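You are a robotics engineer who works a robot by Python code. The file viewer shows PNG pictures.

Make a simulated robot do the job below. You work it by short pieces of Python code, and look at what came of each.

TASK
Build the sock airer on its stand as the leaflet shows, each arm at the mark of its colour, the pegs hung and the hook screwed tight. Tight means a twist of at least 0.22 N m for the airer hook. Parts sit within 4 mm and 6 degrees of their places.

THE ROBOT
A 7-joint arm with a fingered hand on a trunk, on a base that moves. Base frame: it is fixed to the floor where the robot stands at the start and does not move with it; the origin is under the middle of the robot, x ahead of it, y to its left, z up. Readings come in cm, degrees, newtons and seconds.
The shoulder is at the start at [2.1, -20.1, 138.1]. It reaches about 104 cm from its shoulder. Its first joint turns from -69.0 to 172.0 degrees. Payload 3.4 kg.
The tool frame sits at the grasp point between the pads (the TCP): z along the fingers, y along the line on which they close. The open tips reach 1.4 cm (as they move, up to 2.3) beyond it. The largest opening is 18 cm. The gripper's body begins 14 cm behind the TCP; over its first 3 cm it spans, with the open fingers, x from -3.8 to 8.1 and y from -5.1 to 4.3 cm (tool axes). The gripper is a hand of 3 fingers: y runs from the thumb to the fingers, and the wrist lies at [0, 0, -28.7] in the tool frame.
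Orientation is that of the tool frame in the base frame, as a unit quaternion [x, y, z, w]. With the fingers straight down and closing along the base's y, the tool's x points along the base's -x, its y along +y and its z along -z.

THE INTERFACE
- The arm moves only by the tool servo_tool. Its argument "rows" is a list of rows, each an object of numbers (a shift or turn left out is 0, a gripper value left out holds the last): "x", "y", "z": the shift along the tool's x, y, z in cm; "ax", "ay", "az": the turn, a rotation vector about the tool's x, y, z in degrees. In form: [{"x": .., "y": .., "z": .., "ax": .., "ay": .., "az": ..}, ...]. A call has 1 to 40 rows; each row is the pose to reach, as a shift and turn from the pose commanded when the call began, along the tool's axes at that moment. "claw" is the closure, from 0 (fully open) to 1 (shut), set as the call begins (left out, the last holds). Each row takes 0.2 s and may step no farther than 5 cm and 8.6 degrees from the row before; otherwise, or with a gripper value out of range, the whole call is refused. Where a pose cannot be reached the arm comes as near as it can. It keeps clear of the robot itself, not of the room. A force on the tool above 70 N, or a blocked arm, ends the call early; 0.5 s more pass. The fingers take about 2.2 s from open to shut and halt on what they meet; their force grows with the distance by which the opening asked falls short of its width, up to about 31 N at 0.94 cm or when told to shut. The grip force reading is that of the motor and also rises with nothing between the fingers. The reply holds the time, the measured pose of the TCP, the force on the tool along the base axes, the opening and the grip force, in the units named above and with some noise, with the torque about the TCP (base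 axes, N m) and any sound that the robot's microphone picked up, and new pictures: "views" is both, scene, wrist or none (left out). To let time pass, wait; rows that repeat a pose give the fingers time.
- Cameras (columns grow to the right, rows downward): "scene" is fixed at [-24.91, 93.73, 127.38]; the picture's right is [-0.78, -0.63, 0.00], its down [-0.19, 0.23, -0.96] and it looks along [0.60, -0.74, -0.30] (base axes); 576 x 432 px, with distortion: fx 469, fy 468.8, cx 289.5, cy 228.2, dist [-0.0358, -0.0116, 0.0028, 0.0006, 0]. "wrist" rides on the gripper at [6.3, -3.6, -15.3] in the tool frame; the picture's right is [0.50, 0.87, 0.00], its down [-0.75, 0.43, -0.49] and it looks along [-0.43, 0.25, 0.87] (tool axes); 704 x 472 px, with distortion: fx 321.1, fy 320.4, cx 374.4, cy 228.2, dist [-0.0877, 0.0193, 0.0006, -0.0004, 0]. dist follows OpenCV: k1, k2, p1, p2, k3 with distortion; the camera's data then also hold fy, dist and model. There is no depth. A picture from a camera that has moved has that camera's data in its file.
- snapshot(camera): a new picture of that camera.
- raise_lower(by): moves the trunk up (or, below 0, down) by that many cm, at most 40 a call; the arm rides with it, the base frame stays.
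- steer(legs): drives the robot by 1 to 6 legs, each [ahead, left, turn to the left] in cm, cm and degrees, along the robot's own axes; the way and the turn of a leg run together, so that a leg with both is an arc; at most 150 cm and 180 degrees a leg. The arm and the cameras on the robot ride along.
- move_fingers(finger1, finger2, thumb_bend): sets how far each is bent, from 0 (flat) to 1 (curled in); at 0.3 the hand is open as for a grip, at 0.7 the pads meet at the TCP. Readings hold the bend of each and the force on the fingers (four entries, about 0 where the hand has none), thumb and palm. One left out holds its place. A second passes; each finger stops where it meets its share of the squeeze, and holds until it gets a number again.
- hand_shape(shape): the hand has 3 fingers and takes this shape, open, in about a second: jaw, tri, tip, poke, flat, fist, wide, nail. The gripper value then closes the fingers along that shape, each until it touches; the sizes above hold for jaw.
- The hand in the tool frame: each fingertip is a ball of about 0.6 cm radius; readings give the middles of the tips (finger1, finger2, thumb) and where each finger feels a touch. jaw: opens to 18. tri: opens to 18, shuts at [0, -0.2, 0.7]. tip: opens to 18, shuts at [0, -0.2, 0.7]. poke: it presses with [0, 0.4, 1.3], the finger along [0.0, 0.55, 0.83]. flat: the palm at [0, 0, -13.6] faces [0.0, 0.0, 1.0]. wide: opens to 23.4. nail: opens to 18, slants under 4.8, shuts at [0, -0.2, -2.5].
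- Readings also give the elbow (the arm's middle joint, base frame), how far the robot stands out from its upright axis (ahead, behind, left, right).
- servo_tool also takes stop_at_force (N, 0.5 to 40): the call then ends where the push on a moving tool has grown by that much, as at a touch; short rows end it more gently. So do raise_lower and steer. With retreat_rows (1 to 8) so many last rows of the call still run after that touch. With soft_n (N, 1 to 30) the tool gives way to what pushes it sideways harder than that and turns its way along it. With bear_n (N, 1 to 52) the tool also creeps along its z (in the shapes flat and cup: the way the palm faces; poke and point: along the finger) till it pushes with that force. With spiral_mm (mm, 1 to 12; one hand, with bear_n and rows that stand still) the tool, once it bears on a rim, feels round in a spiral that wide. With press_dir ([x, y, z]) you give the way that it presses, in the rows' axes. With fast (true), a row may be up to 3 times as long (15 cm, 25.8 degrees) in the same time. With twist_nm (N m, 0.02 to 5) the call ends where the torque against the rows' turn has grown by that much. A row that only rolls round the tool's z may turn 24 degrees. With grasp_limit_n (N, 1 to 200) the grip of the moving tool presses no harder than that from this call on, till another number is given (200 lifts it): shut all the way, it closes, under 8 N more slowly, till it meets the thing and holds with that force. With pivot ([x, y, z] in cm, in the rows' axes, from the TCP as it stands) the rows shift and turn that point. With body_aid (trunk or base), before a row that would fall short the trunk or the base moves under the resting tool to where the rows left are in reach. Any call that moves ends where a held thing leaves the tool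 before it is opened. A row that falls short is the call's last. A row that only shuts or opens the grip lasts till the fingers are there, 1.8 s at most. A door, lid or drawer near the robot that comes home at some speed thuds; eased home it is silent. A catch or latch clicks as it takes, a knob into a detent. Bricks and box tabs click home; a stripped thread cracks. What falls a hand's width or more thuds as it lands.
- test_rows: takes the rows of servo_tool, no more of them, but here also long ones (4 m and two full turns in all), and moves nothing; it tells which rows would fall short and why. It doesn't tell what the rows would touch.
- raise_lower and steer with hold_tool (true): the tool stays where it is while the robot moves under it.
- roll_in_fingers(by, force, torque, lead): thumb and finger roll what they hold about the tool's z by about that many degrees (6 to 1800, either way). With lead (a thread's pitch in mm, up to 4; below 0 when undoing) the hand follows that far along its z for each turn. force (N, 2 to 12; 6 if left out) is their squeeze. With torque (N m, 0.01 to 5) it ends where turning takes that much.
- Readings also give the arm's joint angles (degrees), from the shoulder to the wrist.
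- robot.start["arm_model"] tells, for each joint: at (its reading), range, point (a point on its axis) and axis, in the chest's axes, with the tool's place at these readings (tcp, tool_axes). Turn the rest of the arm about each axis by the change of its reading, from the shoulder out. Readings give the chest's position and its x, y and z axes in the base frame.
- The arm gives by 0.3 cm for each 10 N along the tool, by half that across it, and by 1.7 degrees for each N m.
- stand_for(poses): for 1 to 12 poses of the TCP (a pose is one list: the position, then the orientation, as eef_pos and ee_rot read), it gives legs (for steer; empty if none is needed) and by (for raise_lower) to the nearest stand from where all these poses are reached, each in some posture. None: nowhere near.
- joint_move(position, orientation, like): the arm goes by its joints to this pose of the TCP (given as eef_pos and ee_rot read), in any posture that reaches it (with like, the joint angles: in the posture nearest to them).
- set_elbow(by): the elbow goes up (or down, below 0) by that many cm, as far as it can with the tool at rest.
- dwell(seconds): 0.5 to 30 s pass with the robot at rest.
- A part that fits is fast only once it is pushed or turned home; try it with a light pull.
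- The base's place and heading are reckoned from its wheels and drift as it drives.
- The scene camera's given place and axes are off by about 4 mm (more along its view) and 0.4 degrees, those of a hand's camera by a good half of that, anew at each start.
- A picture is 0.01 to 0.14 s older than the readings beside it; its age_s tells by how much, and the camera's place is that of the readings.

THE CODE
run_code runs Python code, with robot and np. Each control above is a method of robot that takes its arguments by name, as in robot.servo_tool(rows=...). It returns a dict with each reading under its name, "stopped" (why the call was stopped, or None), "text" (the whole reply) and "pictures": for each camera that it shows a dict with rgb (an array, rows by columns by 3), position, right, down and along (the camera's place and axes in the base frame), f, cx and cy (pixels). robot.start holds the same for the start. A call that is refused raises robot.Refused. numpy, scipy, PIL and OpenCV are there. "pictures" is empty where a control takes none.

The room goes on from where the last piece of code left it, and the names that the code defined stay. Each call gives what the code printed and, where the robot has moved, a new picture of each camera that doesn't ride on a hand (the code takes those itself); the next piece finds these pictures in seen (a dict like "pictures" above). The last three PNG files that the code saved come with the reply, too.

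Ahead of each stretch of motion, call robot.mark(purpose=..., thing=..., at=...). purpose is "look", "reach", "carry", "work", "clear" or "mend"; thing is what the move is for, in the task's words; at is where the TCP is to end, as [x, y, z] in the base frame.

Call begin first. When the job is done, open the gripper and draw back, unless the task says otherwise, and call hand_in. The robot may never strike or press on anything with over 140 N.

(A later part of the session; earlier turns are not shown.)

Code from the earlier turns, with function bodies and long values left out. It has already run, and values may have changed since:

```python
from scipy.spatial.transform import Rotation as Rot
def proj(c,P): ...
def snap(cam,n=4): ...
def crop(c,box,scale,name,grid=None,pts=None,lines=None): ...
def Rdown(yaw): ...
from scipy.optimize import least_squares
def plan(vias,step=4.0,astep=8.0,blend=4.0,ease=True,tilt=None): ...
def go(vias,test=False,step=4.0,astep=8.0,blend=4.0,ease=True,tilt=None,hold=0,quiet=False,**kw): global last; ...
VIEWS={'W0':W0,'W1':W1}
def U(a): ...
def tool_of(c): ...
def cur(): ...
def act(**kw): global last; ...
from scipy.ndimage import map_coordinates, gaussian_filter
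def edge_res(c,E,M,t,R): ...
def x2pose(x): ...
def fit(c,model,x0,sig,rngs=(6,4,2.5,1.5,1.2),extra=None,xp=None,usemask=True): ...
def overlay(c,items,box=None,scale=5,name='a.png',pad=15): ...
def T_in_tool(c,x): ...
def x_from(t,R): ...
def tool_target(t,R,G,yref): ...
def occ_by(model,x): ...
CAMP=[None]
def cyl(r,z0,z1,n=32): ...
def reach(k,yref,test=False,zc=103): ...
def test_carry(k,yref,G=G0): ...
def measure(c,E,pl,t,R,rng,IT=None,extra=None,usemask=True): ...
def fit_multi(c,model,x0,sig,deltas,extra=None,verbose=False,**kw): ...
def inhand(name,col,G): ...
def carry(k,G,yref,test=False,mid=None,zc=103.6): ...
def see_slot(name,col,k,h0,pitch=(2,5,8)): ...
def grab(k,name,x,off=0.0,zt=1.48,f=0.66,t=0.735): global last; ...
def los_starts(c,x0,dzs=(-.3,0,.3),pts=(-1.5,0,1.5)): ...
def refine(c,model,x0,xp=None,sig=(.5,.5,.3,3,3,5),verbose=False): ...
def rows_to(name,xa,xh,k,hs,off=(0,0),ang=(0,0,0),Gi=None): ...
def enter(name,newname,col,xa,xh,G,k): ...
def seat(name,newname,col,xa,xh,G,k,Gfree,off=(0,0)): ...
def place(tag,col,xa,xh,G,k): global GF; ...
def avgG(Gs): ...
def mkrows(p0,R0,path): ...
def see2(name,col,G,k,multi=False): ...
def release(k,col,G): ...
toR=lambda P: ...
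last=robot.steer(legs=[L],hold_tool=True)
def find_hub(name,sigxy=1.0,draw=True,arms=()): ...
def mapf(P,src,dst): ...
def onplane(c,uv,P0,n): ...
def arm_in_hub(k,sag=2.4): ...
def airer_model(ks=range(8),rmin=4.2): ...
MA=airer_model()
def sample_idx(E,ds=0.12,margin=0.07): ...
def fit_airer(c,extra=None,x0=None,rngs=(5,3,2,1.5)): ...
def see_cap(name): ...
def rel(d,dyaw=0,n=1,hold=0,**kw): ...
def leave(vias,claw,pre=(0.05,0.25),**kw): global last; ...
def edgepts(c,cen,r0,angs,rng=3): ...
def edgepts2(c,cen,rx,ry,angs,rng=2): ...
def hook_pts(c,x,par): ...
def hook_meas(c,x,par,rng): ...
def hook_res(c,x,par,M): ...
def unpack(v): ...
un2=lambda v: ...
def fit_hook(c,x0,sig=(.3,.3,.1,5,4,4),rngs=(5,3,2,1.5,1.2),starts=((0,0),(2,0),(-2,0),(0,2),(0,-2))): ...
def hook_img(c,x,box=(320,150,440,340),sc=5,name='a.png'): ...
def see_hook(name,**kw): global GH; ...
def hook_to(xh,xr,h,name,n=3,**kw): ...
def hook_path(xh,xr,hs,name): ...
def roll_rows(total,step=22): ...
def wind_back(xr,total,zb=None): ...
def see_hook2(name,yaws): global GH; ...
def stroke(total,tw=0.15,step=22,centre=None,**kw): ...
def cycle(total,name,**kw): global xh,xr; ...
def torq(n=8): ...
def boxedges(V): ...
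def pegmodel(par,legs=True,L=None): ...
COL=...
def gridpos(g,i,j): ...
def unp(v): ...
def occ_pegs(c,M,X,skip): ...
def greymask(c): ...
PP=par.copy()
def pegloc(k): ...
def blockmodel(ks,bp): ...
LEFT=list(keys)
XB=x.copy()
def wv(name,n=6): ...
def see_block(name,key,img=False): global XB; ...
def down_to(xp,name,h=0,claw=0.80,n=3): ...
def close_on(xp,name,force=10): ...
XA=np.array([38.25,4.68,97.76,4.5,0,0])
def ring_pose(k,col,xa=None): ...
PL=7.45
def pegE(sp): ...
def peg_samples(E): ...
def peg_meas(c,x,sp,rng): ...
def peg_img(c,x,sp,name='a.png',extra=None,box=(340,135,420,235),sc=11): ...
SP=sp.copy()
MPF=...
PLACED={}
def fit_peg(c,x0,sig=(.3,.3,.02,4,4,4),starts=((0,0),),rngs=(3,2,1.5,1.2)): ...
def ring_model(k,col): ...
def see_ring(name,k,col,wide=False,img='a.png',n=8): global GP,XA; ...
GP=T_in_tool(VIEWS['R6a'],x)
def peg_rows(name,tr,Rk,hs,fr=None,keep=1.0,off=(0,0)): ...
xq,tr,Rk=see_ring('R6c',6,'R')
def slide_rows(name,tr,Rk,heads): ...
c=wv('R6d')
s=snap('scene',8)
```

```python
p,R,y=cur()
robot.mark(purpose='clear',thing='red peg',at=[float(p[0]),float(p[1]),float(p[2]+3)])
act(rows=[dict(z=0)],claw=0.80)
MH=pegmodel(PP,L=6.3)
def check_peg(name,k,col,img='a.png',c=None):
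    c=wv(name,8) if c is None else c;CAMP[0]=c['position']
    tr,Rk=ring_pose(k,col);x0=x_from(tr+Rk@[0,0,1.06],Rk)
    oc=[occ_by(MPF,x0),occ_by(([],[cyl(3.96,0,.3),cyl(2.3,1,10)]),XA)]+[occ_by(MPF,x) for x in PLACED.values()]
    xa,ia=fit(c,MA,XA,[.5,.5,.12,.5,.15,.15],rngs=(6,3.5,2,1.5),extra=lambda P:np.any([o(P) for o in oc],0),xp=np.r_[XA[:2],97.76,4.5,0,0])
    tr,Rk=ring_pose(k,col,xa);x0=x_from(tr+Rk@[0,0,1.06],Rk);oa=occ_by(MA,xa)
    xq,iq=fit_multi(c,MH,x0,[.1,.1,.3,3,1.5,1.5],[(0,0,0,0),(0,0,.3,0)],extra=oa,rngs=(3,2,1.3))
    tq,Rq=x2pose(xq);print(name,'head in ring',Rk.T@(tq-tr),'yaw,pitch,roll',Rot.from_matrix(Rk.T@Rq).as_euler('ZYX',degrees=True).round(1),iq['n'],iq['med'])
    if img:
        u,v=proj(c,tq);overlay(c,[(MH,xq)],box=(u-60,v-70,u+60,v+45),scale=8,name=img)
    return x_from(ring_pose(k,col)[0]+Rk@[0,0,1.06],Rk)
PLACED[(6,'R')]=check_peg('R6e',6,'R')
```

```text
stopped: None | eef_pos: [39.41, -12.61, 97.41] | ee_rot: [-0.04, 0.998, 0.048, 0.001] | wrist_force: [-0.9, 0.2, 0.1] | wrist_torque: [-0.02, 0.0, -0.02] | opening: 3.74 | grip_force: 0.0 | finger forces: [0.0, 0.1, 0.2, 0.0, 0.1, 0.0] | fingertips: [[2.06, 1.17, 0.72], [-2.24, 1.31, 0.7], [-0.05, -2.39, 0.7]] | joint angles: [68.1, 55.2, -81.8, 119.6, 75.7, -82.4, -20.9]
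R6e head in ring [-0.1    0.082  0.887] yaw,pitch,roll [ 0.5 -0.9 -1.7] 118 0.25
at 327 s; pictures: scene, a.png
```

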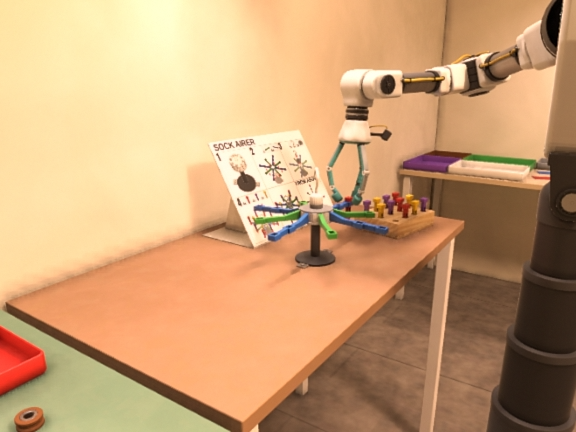

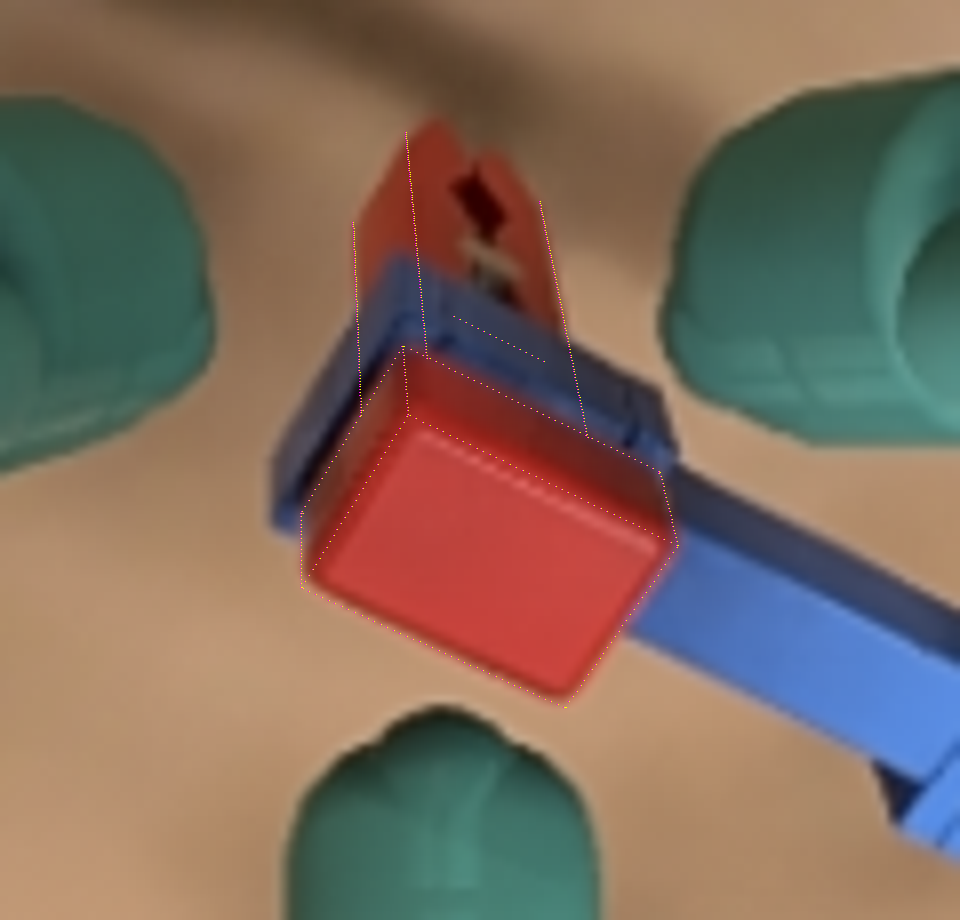

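```python
def clearance(path,peg=False):
    """least gaps of hand (and hanging peg) to hook, airer, leaflet along a path"""
    hz=np.array([-1.45,0,3,6.7,10,13,15,19,24]);hr=np.array([3.0,3.9,5.6,7.6,6.8,7,10,10,6]);g=[99,99,99]
    P=np.array([q[0] for q in path]);P=np.vstack([np.linspace(a,b,5) for a,b in zip(P[:-1],P[1:])])
    for q in P:
        d=np.linalg.norm(q[:2]-XA[:2]);zs=np.linspace(-1.45,24,60);rs=np.interp(zs,hz,hr);Z=q[2]+zs
        g[0]=min(g[0],np.hypot(np.maximum(d-rs-2.3,-9),np.maximum(Z-107.9,0)).min() if d-rs[Z<=107.9].max(initial=0)>2.3 else -1)
        if peg and q[2]-PL<107.9: g[0]=min(g[0],d-3.1)
        if d<18.3+(1.2 if peg else 3.5): g[1]=min(g[1],q[2]-(PL if peg else 1.45)-97.5)
        m=Z<112.5;xl=55.4+(9.3-q[1])*.06+.56*(Z-85.05)
        if -42<q[1]<17: g[2]=min(g[2],((xl-q[0]-rs)*.87)[m].min())
    return np.round(g,1)
def around(a,b,rad=14.5):
    """via points (xy) that keep the way from a to b off the hook"""
    h=XA[:2];a=np.array(a[:2]);b=np.array(b[:2]);u=b-a;t=np.clip((h-a)@u/(u@u),0,1);q=a+t*u;d=np.linalg.norm(q-h)
    if d>min(11.2,np.linalg.norm(a-h)-.4,np.linalg.norm(b-h)-.4): return []
    n=np.array([-u[1],u[0]])/np.linalg.norm(u);n*=np.sign(n@(q-h)) if d>3 else -np.sign(n[0])
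    return [h+n*rad]
def with_yaw(p,y,pts,yt,i0,i1):
    """spread the turn over the legs i0..i1 by length"""
    P=np.array([p]+[np.array(q) for q in pts]);L=np.linalg.norm(np.diff(P,axis=0),axis=1);w=np.zeros(len(L));w[i0:i1]=L[i0:i1]
    return [tuple(q)+(y+(yt-y)*s,) for q,s in zip(pts,np.cumsum(w)/w.sum())]
NAME={'R':'red peg','Y':'yellow peg','P':'purple peg'};PIN=np.array([0,.33,.10])
def reach_peg(key,test=False):
    p,R,y=cur();t,Rb=x2pose(XB);tg=t+Rb@pegloc(key)-Rdown(173.4)@PIN;tg[2]=95.7
    vi=around(p,tg);zt=103.5 if vi else 102
    pts=[(p[0],p[1],zt)]+[(v[0],v[1],zt+.5) for v in vi]+[(tg[0],tg[1],zt-1.5),tuple(tg)]
    vias=with_yaw(p,y,pts,173.4,1,len(pts)-1)
    path,_=plan(vias,blend=3 if not vi else 5);g=clearance([q for q in path if np.linalg.norm(q[0][:2]-p[:2])>.8]);print('gaps',g)
    if test: return go(vias,test=True,blend=3 if not vi else 5)
    assert g.min()>.8
    robot.mark(purpose='reach',thing=NAME[COL[key]],at=[float(tg[0]),float(tg[1]),93.5])
    go(vias,blend=3 if not vi else 5,quiet=True)
def grab(key):
    global GP
    xp=see_block('Ga',key);down_to(xp,'Ga',n=2)
    assert last['stopped'] is None
    xp=see_block('Gb',key);e=T_in_tool(VIEWS['Gb'],xp)[0]-PIN
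    if np.linalg.norm(e[:2])>.22 or abs(e[2])>.18:
        r=dict(zip('xyz',map(float,e*.7)));act(rows=[r]*4,claw=1,grasp_limit_n=10,quiet=True)
    else: act(rows=[dict(z=0)],claw=1,grasp_limit_n=10,quiet=True)
    LEFT.remove(key);xp=see_block('Gc',key);g=T_in_tool(VIEWS['Gc'],xp);T=np.array(last['touch'])
    print('touch',T.tolist(),last['finger forces'],last['wrist_force'])
    GP=(np.array([(T[0,0]+T[1,0])/2-.07,T[2,1]+1.17,g[0][2]]),g[1])
    c=VIEWS['Gc'];crop(c,(315,135,435,255),7,'a.png')
reach_peg((1,3),test=True);reach_peg((1,3));grab((1,3))
```

```text
gaps [ 9.7  2.6 20.2]
7 rows: every row is in reach
gaps [ 9.7  2.6 20.2]
Ga block [ 35.26  -32.195  93.19   83.295   0.046  -0.009] 1434 0.21 | peg in tool [-0.125  0.502  2.509] yaw in tool 90.0
Gb block [ 35.229 -32.064  93.228  83.352  -0.062  -0.022] 1439 0.25 | peg in tool [-0.139  0.358  0.111] yaw in tool 89.9
Gc block [ 35.222 -32.055  93.238  83.358  -0.073  -0.041] 1291 0.25 | peg in tool [-0.133  0.352  0.103] yaw in tool 89.9
touch [[0.71, 0.43, 0.69], [-0.87, 0.61, 0.7], [0.02, -0.54, 0.59]] [7.5, 7.5, 0.0, 0.0, 6.6, 0.0] [0.4, 0.2, -0.1]
at 332 s; pictures: scene, a.png
```

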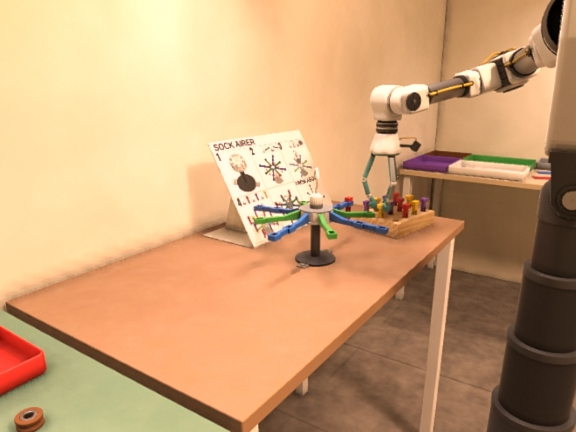

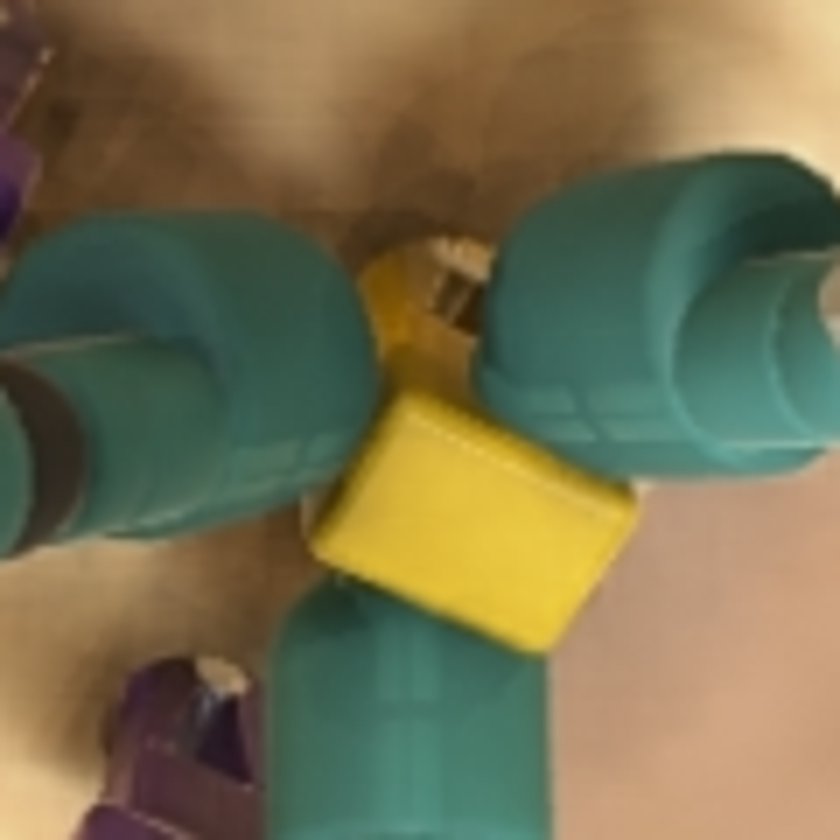

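```python
PIN=np.array([0,.18,.10]);LEAN=[np.array([-.4,3.5])]
YAWK={6:184.5,7:229.5,5:139.5,4:94.5,3:229.5,2:184.5,1:139.5,0:94.5}
def carry_peg(k,col,test=False):
    global GP
    p,R,y=cur();tr,Rk=ring_pose(k,col);ln=np.radians(np.mean(LEAN,0))
    G=(GP[0],Rot.from_rotvec([ln[1],-ln[0],0]).as_matrix()@np.array([[0,1,0],[1,0,0],[0,0,-1.]]))
    if Rk[:,0]@U(YAWK[k]-90)<0: Rk=Rk@np.diag([-1,-1,1])
    tg,yt,tl=tool_target(tr+Rk@[0,0,PL+1.25],Rk,G,YAWK[k])
    vi=around(p,tg);zt=106.6
    pts=[(p[0],p[1],p[2]+4.5),(p[0],p[1],zt)]+[(v[0],v[1],zt+.3) for v in vi]
    u=tg[:2]-np.array(pts[-1][:2]);pts+=[tuple(np.r_[tg[:2]-u/np.linalg.norm(u)*1.5,zt]),tuple(tg)]
    vias=with_yaw(p,y,pts,yt,2,len(pts)-1);bl=4 if not vi else 5
    path,_=plan(vias,blend=bl,step=3.6,tilt=tl);g=clearance([q for q in path if np.linalg.norm(q[0][:2]-tg[:2])>1.5],True);print('gaps',g,'tilt',tl.round(1))
    if test: return go(vias,test=True,blend=bl,step=3.6,tilt=tl)
    assert g.min()>.6
    robot.mark(purpose='carry',thing=NAME[col],at=[float(tg[0]),float(tg[1]),float(tr[2]+1.4)])
    go(vias,blend=bl,step=3.6,tilt=tl);GP=G
carry_peg(6,'Y',test=True);carry_peg(6,'Y');print(np.degrees(GP[1][:2,2]))
xq,tr,Rk=see_ring('Ra',6,'Y',wide=True)
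```

```text
gaps [ 7.2  1.5 20.2] tilt [-5.9 -0.4 -0. ]
10 rows: every row is in reach
gaps [ 7.2  1.5 20.2] tilt [-5.9 -0.4 -0. ]
stopped: None | eef_pos: [39.2, -7.66, 104.95] | ee_rot: [-0.04, 0.998, 0.048, -0.001] | wrist_force: [-0.3, 0.0, -0.7] | wrist_torque: [0.02, -0.01, -0.02] | opening: 1.38 | grip_force: 10.3 | finger forces: [8.9, 8.8, 0.0, 0.0, 7.0, 0.0] | fingertips: [[1.14, 0.5, 0.66], [-1.24, 0.57, 0.69], [-0.03, -0.91, 0.6]] | joint angles: [74.2, 49.5, -78.0, 120.8, 82.1, -89.9, -14.9]
[-0.4    3.498]
Ra peg score 59 in tool [-0.104  0.718  0.111] lean [-0.   5.3] | airer [38.263  4.614 97.731  4.512] 2048 0.17 arm 202 0.14 ring-vs-airer [ 0.01 -0.01 -0.01]
   tip in ring [-0.259 -0.144  1.101] head [ 0.006 -0.145  8.546] yaw,pitch,roll [1.8 2.  0.1]
at 335 s; pictures: scene, a.png
```

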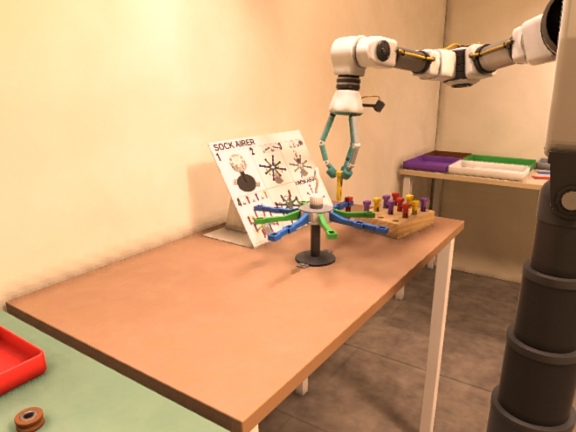

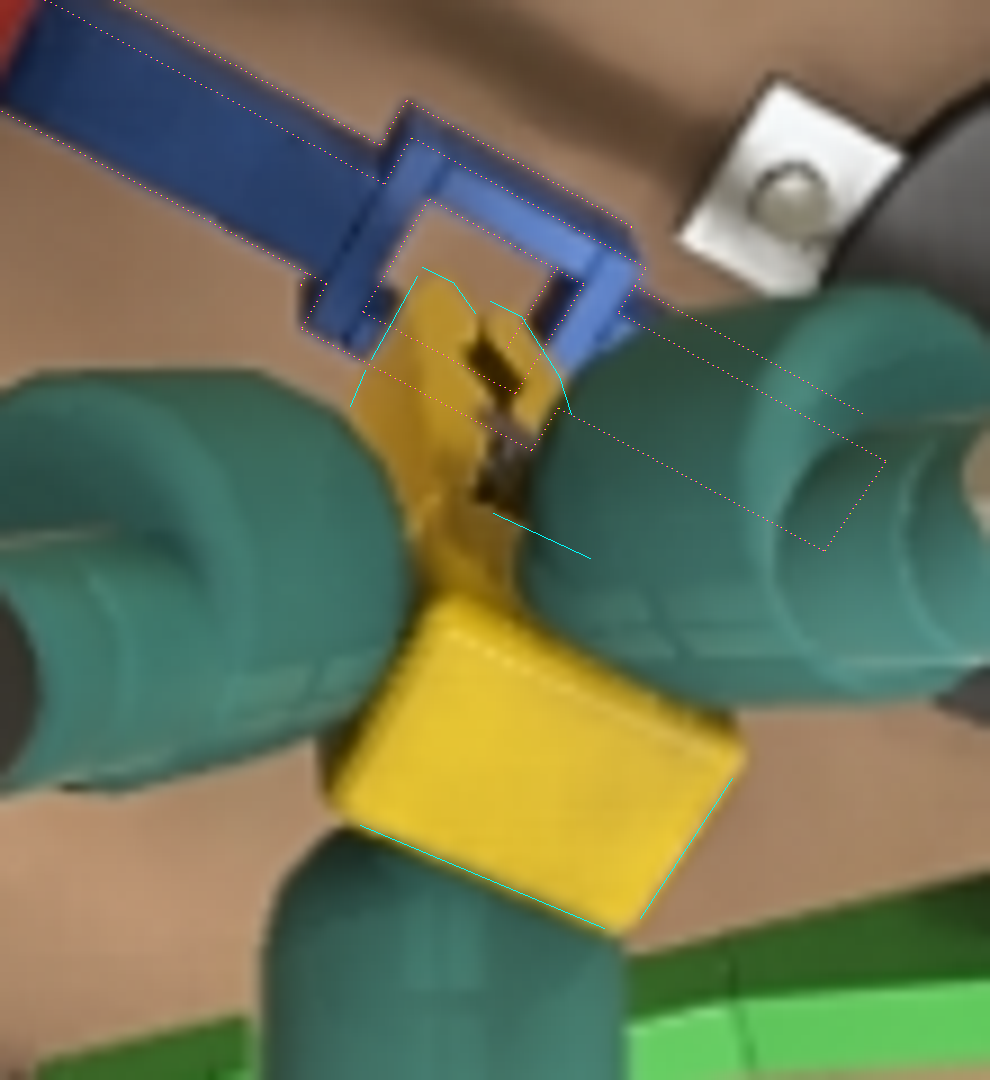

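```python
def line_up(k,col,name='Ra',h=.42):
    global xq,tr,Rk
    LEAN.append(np.degrees(GP[1][:2,2]))
    act(rows=peg_rows(name,tr,Rk,[h+.25,h],[.85,1],keep=.7),quiet=True)
    xq,tr,Rk=see_ring('Rb',k,col)
line_up(6,'Y')
```

```text
Rb peg score 54 in tool [-0.118  0.712  0.11 ] lean [-0.5  5.2] | airer [38.219  4.702 97.751  4.473] 1998 0.18 arm 193 0.15 ring-vs-airer [ 0.02 -0.01 -0.03]
   tip in ring [-0.004  0.189  0.55 ] head [0.069 0.128 8.   ] yaw,pitch,roll [-0.7  0.6  0.5]
at 335 s; pictures: scene, a.png
```

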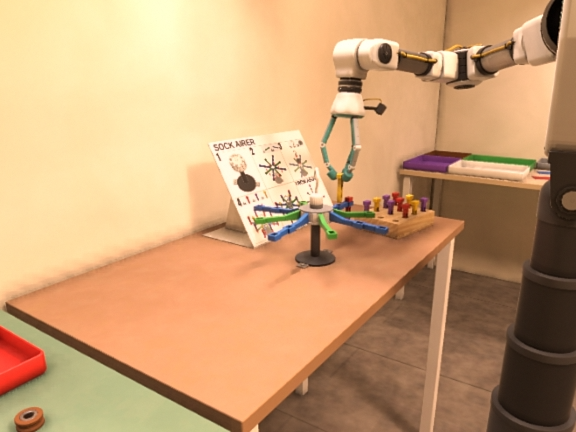

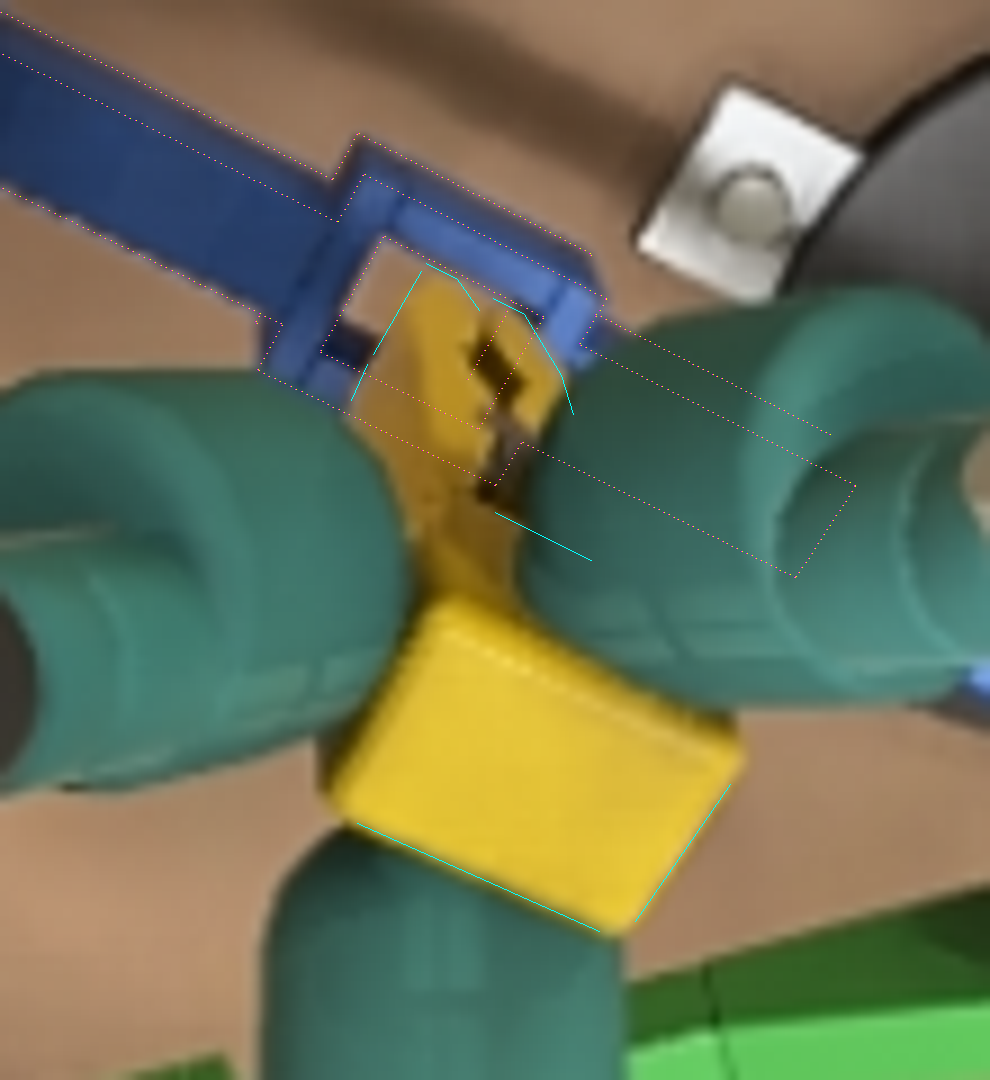

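```python
def feed(k,col,name='Rb',gain=.85):
    hs=[.35,.15,-.05,-.3,-.7,-1.4,-2.3,-3.3,-4.3,-5.2,-5.75,-6.0,-6.15]
    fr=[gain]*4+[gain+(1-gain)*.5]+[1]*8
    p0=cur()[0]
    act(rows=peg_rows(name,tr,Rk,hs,fr,keep=0),stop_at_force=3)
    return last['stopped']
feed(6,'Y')
c=wv('Rc');crop(c,(300,140,450,270),7,'a.png');print(last['touch'])
```

```text
stopped: None | eef_pos: [39.09, -7.39, 97.76] | ee_rot: [-0.03, 0.998, 0.06, -0.001] | wrist_force: [0.3, 0.9, 1.6] | wrist_torque: [0.0, -0.01, 0.01] | opening: 1.38 | grip_force: 10.2 | finger forces: [9.8, 9.8, 0.1, 0.0, 7.5, 0.1] | fingertips: [[1.14, 0.5, 0.66], [-1.24, 0.57, 0.69], [0.05, -1.04, 0.68]] | joint angles: [68.3, 49.3, -82.0, 118.4, 75.0, -82.5, -15.4]
[[0.78, 0.47, 0.75], [-0.88, 0.65, 0.78], [-0.04, -0.7, 0.76]]
at 339 s; pictures: scene, a.png
```

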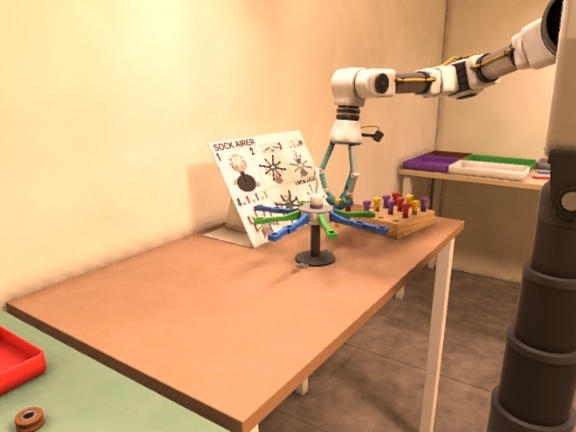

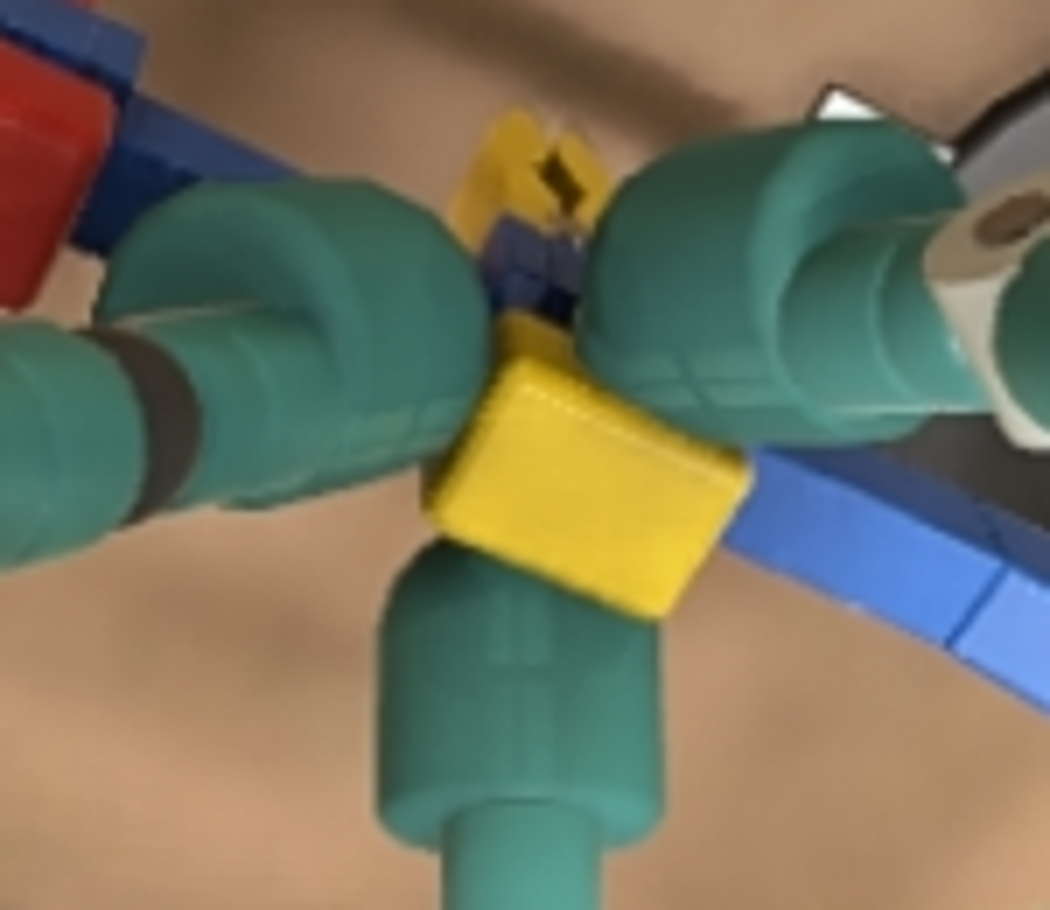

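```python
def release(k,col,img='b.png'):
    p,R,y=cur()
    robot.mark(purpose='clear',thing=NAME[col],at=[float(p[0]),float(p[1]),float(p[2]+3)])
    act(rows=[dict(z=0)],claw=0.80,quiet=True)
    PLACED[(k,col)]=check_peg('Re',k,col,img)
release(6,'Y')
reach_peg((2,3));grab((2,3));carry_peg(7,'P')
xq,tr,Rk=see_ring('Ra',7,'P',wide=True)
```

```text
Re head in ring [ 0.049 -0.039  1.039] yaw,pitch,roll [2.2 0.9 0.6] 115 0.21
gaps [ 5.2  2.3 16.1]
Ga block [ 35.245 -32.347  93.324  83.24    0.148   0.071] 982 0.18 | peg in tool [-0.129  0.025  1.806] yaw in tool 89.9
Gb block [ 35.192 -32.307  93.383  83.27    0.022   0.027] 966 0.22 | peg in tool [-0.03  -0.066  0.356] yaw in tool 89.9
Gc block [ 35.223 -32.209  93.294  83.368  -0.09    0.031] 877 0.24 | peg in tool [0.024 0.082 0.122] yaw in tool 89.9
touch [[0.86, 0.7, 0.73], [-0.82, 0.65, 0.74], [-0.01, -0.92, 0.68]] [3.8, 3.9, 0.1, 0.1, 3.8, 0.0] [-0.9, -0.4, -0.2]
gaps [ 7.2  1.5 14.2] tilt [-6.8 -0.2 -0. ]
stopped: None | eef_pos: [48.77, -4.59, 105.16] | ee_rot: [-0.417, 0.907, 0.053, -0.021] | wrist_force: [0.1, 0.3, 0.4] | wrist_torque: [-0.02, 0.0, 0.0] | opening: 1.76 | grip_force: 10.4 | finger forces: [8.8, 8.7, 0.0, 0.0, 6.7, 0.0] | fingertips: [[1.24, 0.73, 0.63], [-1.24, 0.68, 0.7], [0.0, -1.2, 0.59]] | joint angles: [78.9, 36.1, -79.2, 93.8, 87.2, -92.4, -72.5]
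Ra peg score 51 in tool [-0.014  0.311  0.128] lean [-0.8  2.7] | airer [38.197  4.608 97.691  4.541] 2067 0.17 arm 121 0.12 ring-vs-airer [ 0.02  0.   -0.01]
   tip in ring [0.293 0.274 1.42 ] head [0.104 0.214 8.868] yaw,pitch,roll [-1.9 -1.4  0.5]
at 348 s; pictures: scene, b.png, a.png
```

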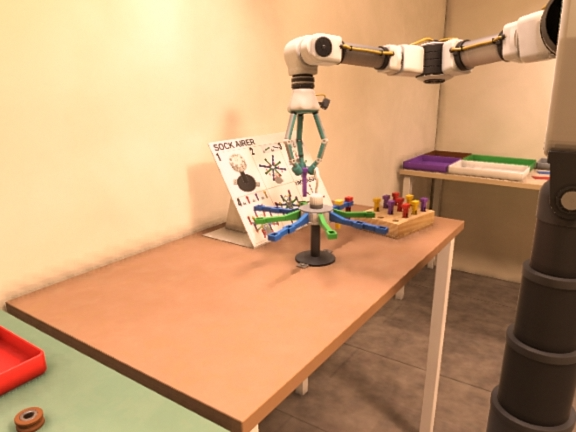

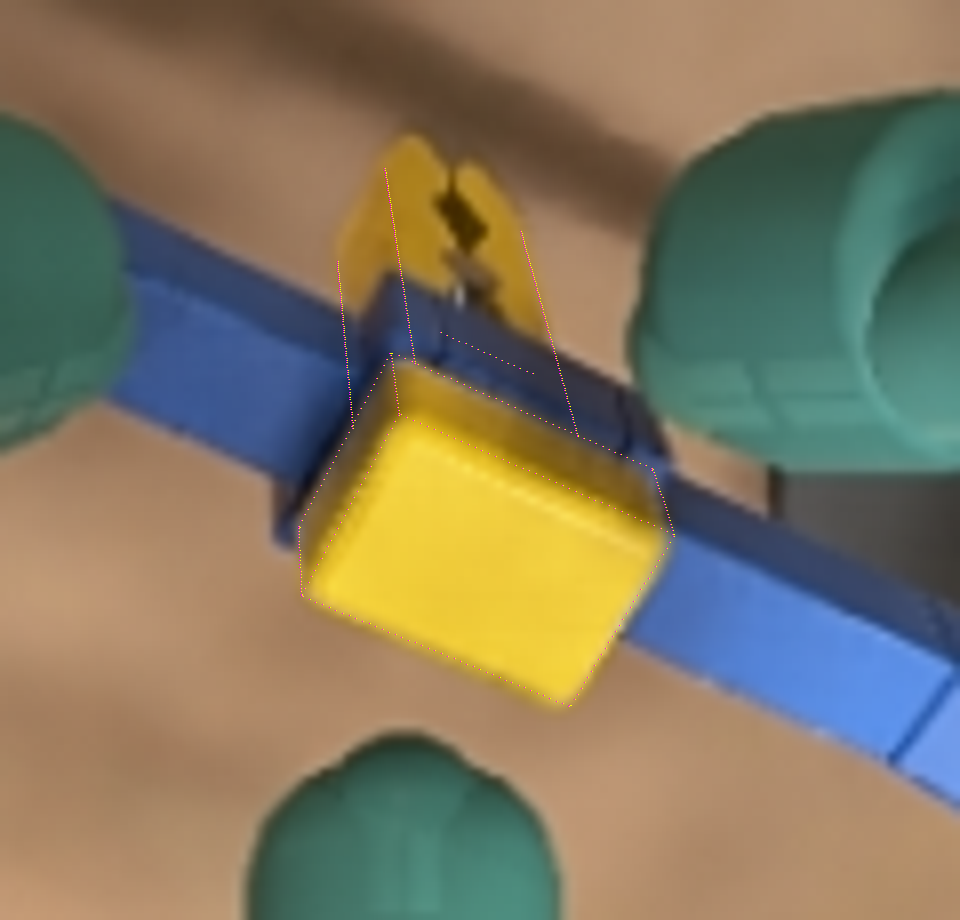

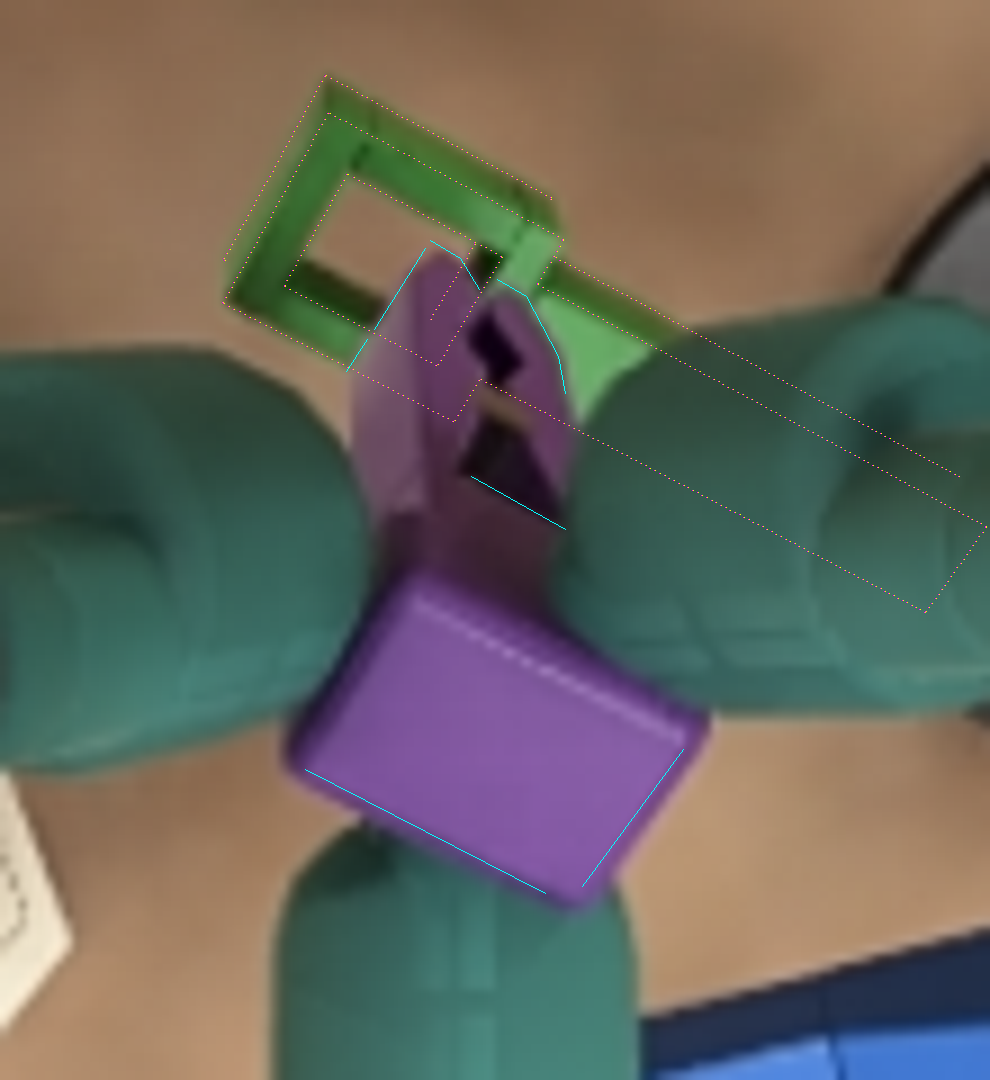

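```python
def fit_peg(c,x0,sig=(.3,.3,.02,4,4,4),starts=((0,0),),rngs=(3.5,2,1.5,1.0)):
    out=[];sig=np.array(sig);E=pegE(SP)
    a=c['rgb'].astype(float)+12;ch=gaussian_filter(a/a.sum(2,keepdims=True)*420,(.6,.6,0));cc=dict(c);cc['_img']=ch
    cm=dict(c);cm['_img']=np.concatenate([ch[...,:1]-ch[...,1:2],(ch[...,:1]+ch[...,1:2])*.5-ch[...,2:],c['_img'].mean(2,keepdims=True)*.9],2)
    for s in starts:
        x=np.array(x0,float);x[4:]+=s[:2]
        for rng,im in zip(rngs,(cc,cc,cm,cm)):
            m=peg_meas(im,x,SP,rng);kk=max(.4,rng/4)
            def f(x):
                e=edge_res(c,E,m,*x2pose(x));return np.r_[np.sign(e)*kk*np.sqrt(np.log1p((e/kk)**2)),(x-x0)/sig*.5]
            x=least_squares(f,x).x
        e=edge_res(c,E,m,*x2pose(x))/m[4];out.append((float(np.sum(m[4]*np.exp(-.5*(e/.5)**2))),x))
    out.sort(key=lambda a:-a[0]);return out[0]
xq,tr,Rk=see_ring('Ra',7,'P',wide=True)
```

```text
Ra peg score 55 in tool [-0.118  0.429  0.14 ] lean [-1.5  3.8] | airer [38.197  4.607 97.691  4.542] 2075 0.17 arm 123 0.12 ring-vs-airer [ 0.02  0.   -0.01]
   tip in ring [0.278 0.264 1.417] head [0.222 0.112 8.865] yaw,pitch,roll [-0.8 -0.4  1.2]
at 348 s; pictures: a.png
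```

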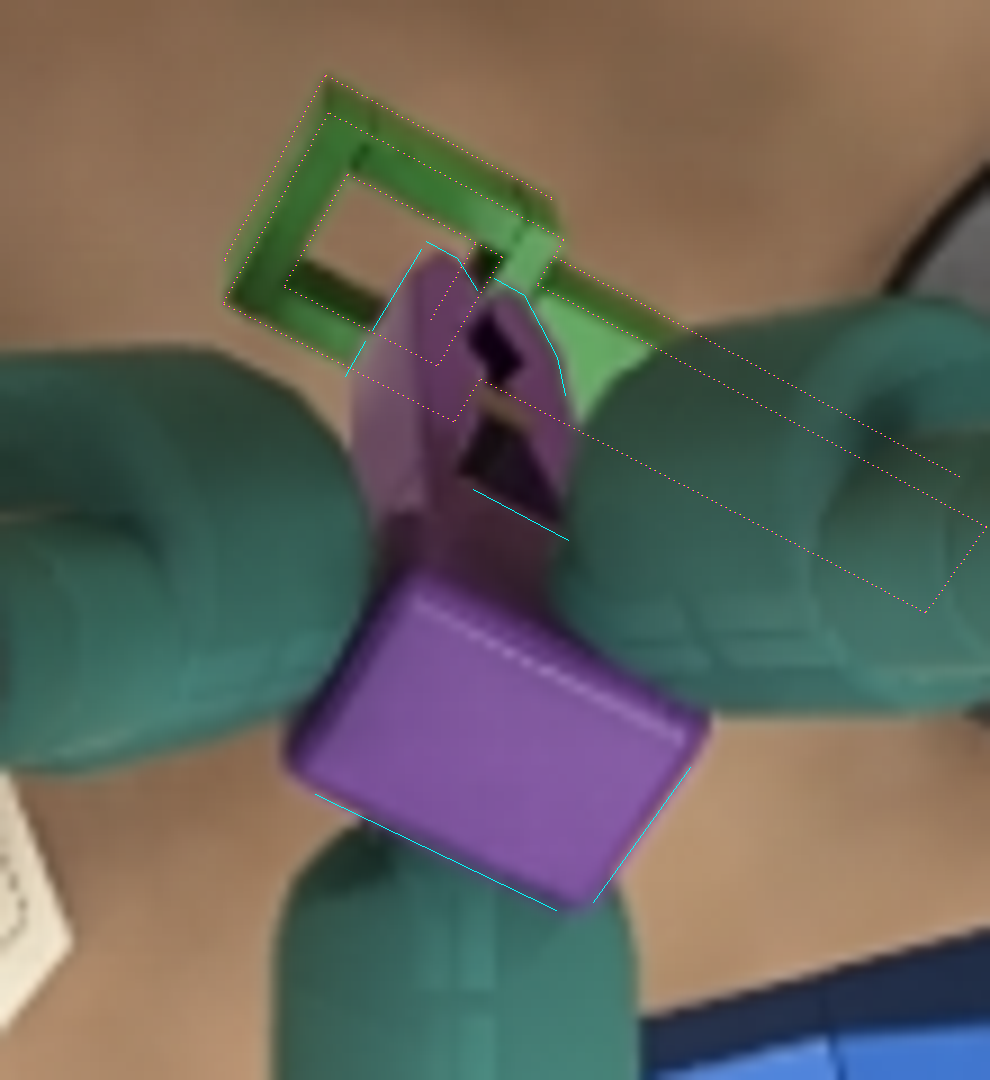

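```python
def line_up(k,col,name='Ra',h=.42):
    global xq,tr,Rk
    LEAN.append(np.degrees(GP[1][:2,2]))
    act(rows=peg_rows(name,tr,Rk,[h+.3,h],[.75,.88],keep=.6),quiet=True)
    xq,tr,Rk=see_ring('Rb',k,col,img='b.png')
def tip_err():
    tq,Rq=x2pose(xq);return Rk.T@(tq+Rq@[0,0,-PL]-tr)
def hang(k,col):
    line_up(k,col);e=tip_err()
    if abs(e[0])>.35 or abs(e[1])>.25: print('not lined up');return False
    if feed(k,col,gain=.8): print('STOPPED');return False
    c=wv('Rc');crop(c,(300,140,450,270),7,'a.png');print(last['touch']);return True
hang(7,'P')
```

```text
Rb peg score 59 in tool [-0.123  0.434  0.14 ] lean [-1.7  3.9] | airer [38.221  4.852 97.58   4.517] 2088 0.17 arm 101 0.09 ring-vs-airer [ 0.02  0.01 -0.01]
   tip in ring [0.036 0.111 0.307] head [-0.002  0.021  7.756] yaw,pitch,roll [ 1.2 -0.3  0.7]
stopped: None | eef_pos: [48.81, -4.23, 97.67] | ee_rot: [-0.421, 0.905, 0.056, -0.018] | wrist_force: [-0.6, 0.1, 0.3] | wrist_torque: [0.01, 0.0, -0.02] | opening: 1.7 | grip_force: 10.4 | finger forces: [9.8, 9.7, 0.1, 0.1, 5.8, 0.1] | fingertips: [[1.27, 0.73, 0.73], [-1.24, 0.68, 0.7], [0.0, -1.2, 0.59]] | joint angles: [72.8, 34.8, -81.3, 91.0, 81.7, -86.4, -74.9]
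[[0.74, 0.68, 0.74], [-0.81, 0.7, 0.71], [0.0, -0.83, 0.58]]
at 353 s; pictures: scene, b.png, a.png
```

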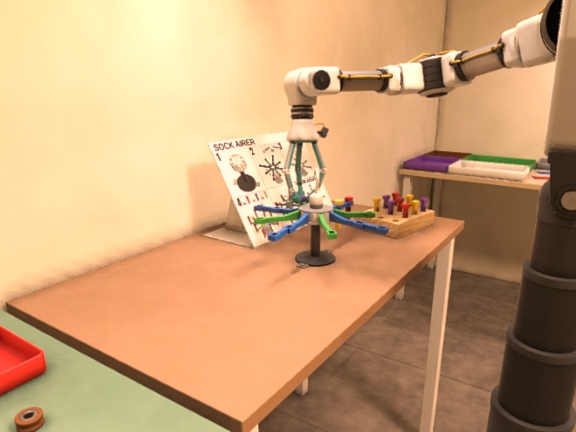

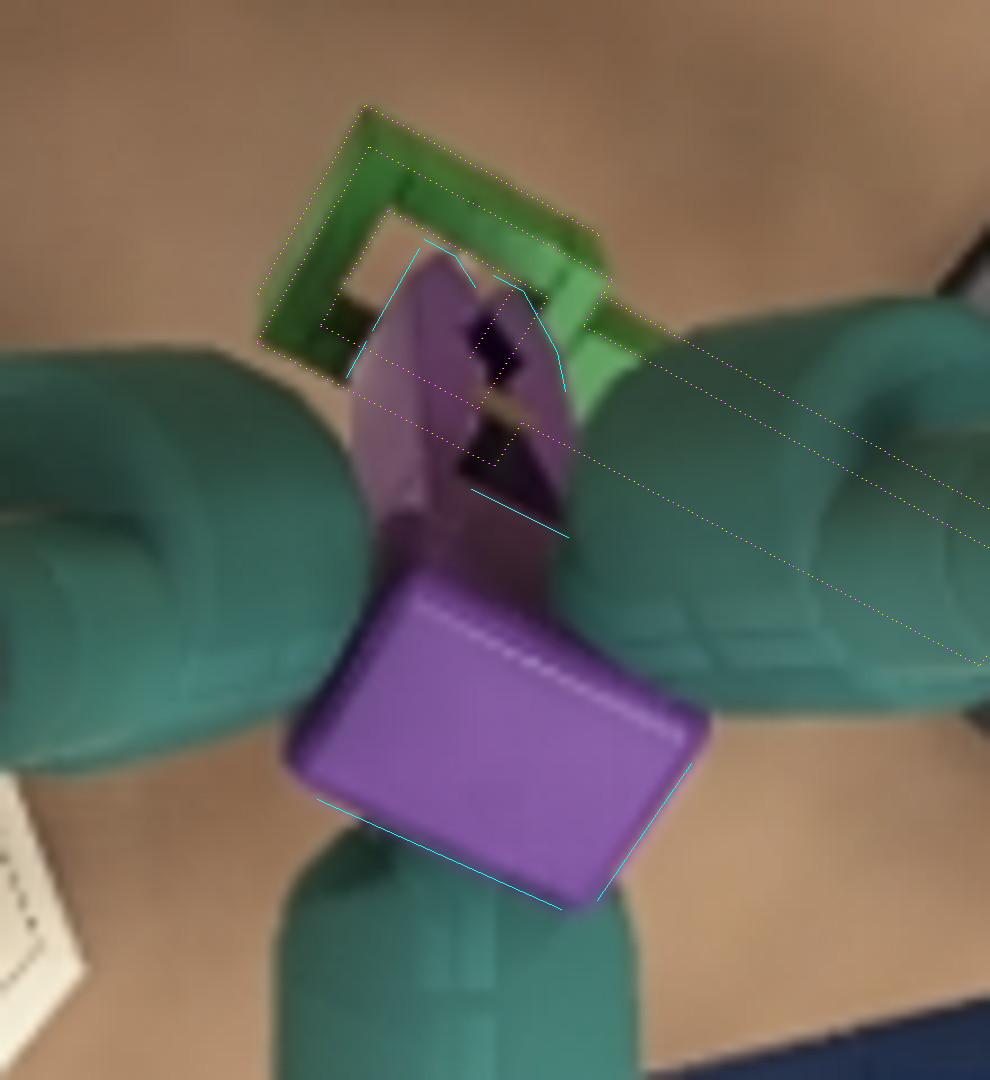

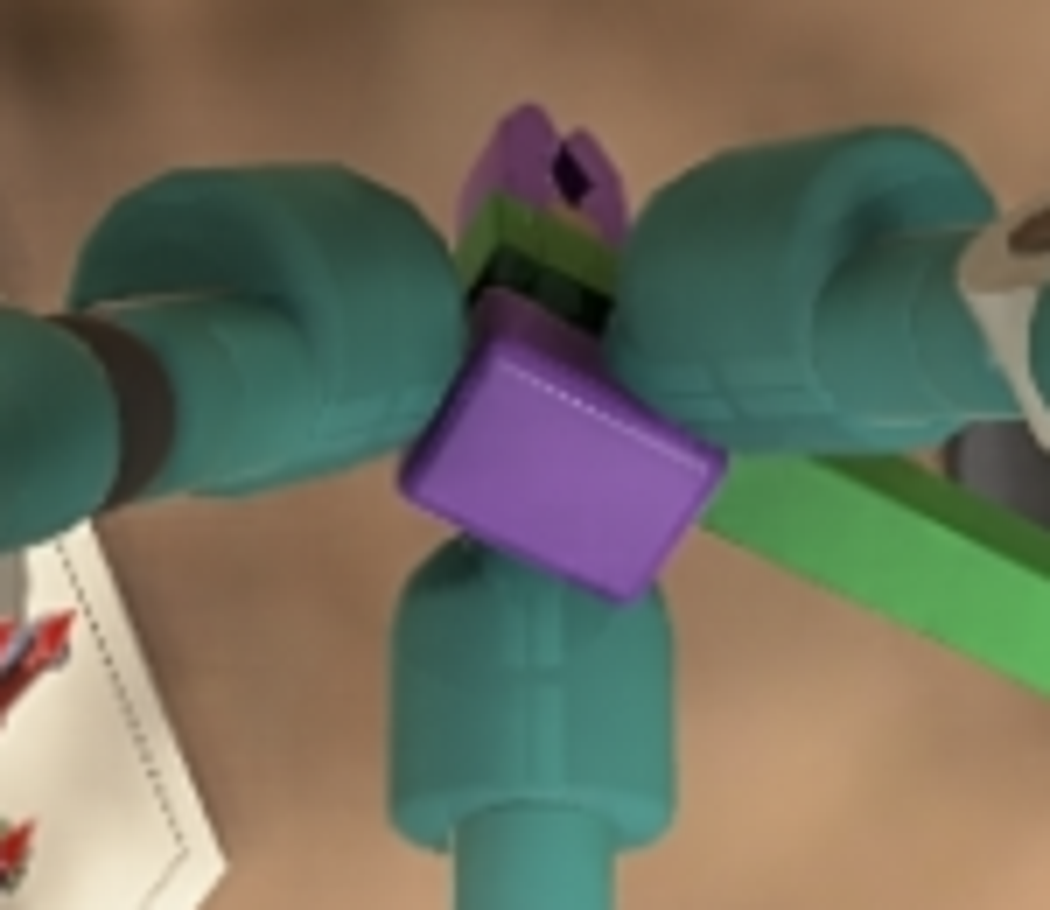

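```python
def feed(k,col,name='Rb',gain=.8):
    h0=tip_err()[2]
    hs=[h0-.12]+[h for h in (.15,-.05,-.3,-.7,-1.4,-2.3,-3.3,-4.3,-5.2,-5.75,-6.0,-6.15) if h<h0-.2]
    fr=[gain if h>-.5 else 1 for h in hs]
    act(rows=peg_rows(name,tr,Rk,hs,fr,keep=0),stop_at_force=3)
    return last['stopped']
release(7,'P')
reach_peg((1,2));grab((1,2));carry_peg(5,'P')
xq,tr,Rk=see_ring('Ra',5,'P',wide=True)
```

```text
Re head in ring [0.016 0.061 1.116] yaw,pitch,roll [-1.  -0.1  0.2] 130 0.25
gaps [ 5.1  2.4 12.1]
Ga block [ 35.181 -32.242  93.349  83.304   0.03    0.117] 1284 0.18 | peg in tool [0.043 0.097 2.13 ] yaw in tool 90.0
Gb block [ 35.287 -32.258  93.378  83.321   0.056   0.094] 1316 0.21 | peg in tool [-0.007  0.274  0.273] yaw in tool 90.0
Gc block [ 35.286 -32.252  93.373  83.322   0.066   0.092] 1194 0.18 | peg in tool [-0.006  0.295  0.281] yaw in tool 90.0
touch [[0.76, 0.72, 0.61], [-0.75, 0.7, 0.67], [-0.06, -0.42, 0.59]] [7.6, 7.8, 0.0, 0.0, 8.1, 0.1] [-0.5, 0.5, 0.6]
gaps [ 8.1  1.5 21. ] tilt [-6.6 -0.7 -0. ]
stopped: None | eef_pos: [28.34, -6.11, 104.76] | ee_rot: [0.342, 0.938, 0.052, 0.028] | wrist_force: [-0.5, 0.3, -0.4] | wrist_torque: [0.02, -0.03, -0.03] | opening: 1.21 | grip_force: 10.1 | finger forces: [9.6, 9.8, 0.0, 0.0, 6.5, 0.0] | fingertips: [[1.14, 0.78, 0.62], [-1.09, 0.72, 0.68], [0.02, -0.69, 0.57]] | joint angles: [70.9, 51.6, -80.2, 142.8, 72.8, -92.7, 49.2]
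Ra peg score 63 in tool [-0.11   0.996  0.309] lean [-0.9  4.9] | airer [38.228  4.831 97.873  4.412] 2033 0.19 arm 95 0.11 ring-vs-airer [-0.01 -0.01 -0.01]
   tip in ring [0.034 0.336 0.824] head [0.125 0.357 8.274] yaw,pitch,roll [ 1.   0.7 -0.1]
at 363 s; pictures: scene, b.png, a.png
```

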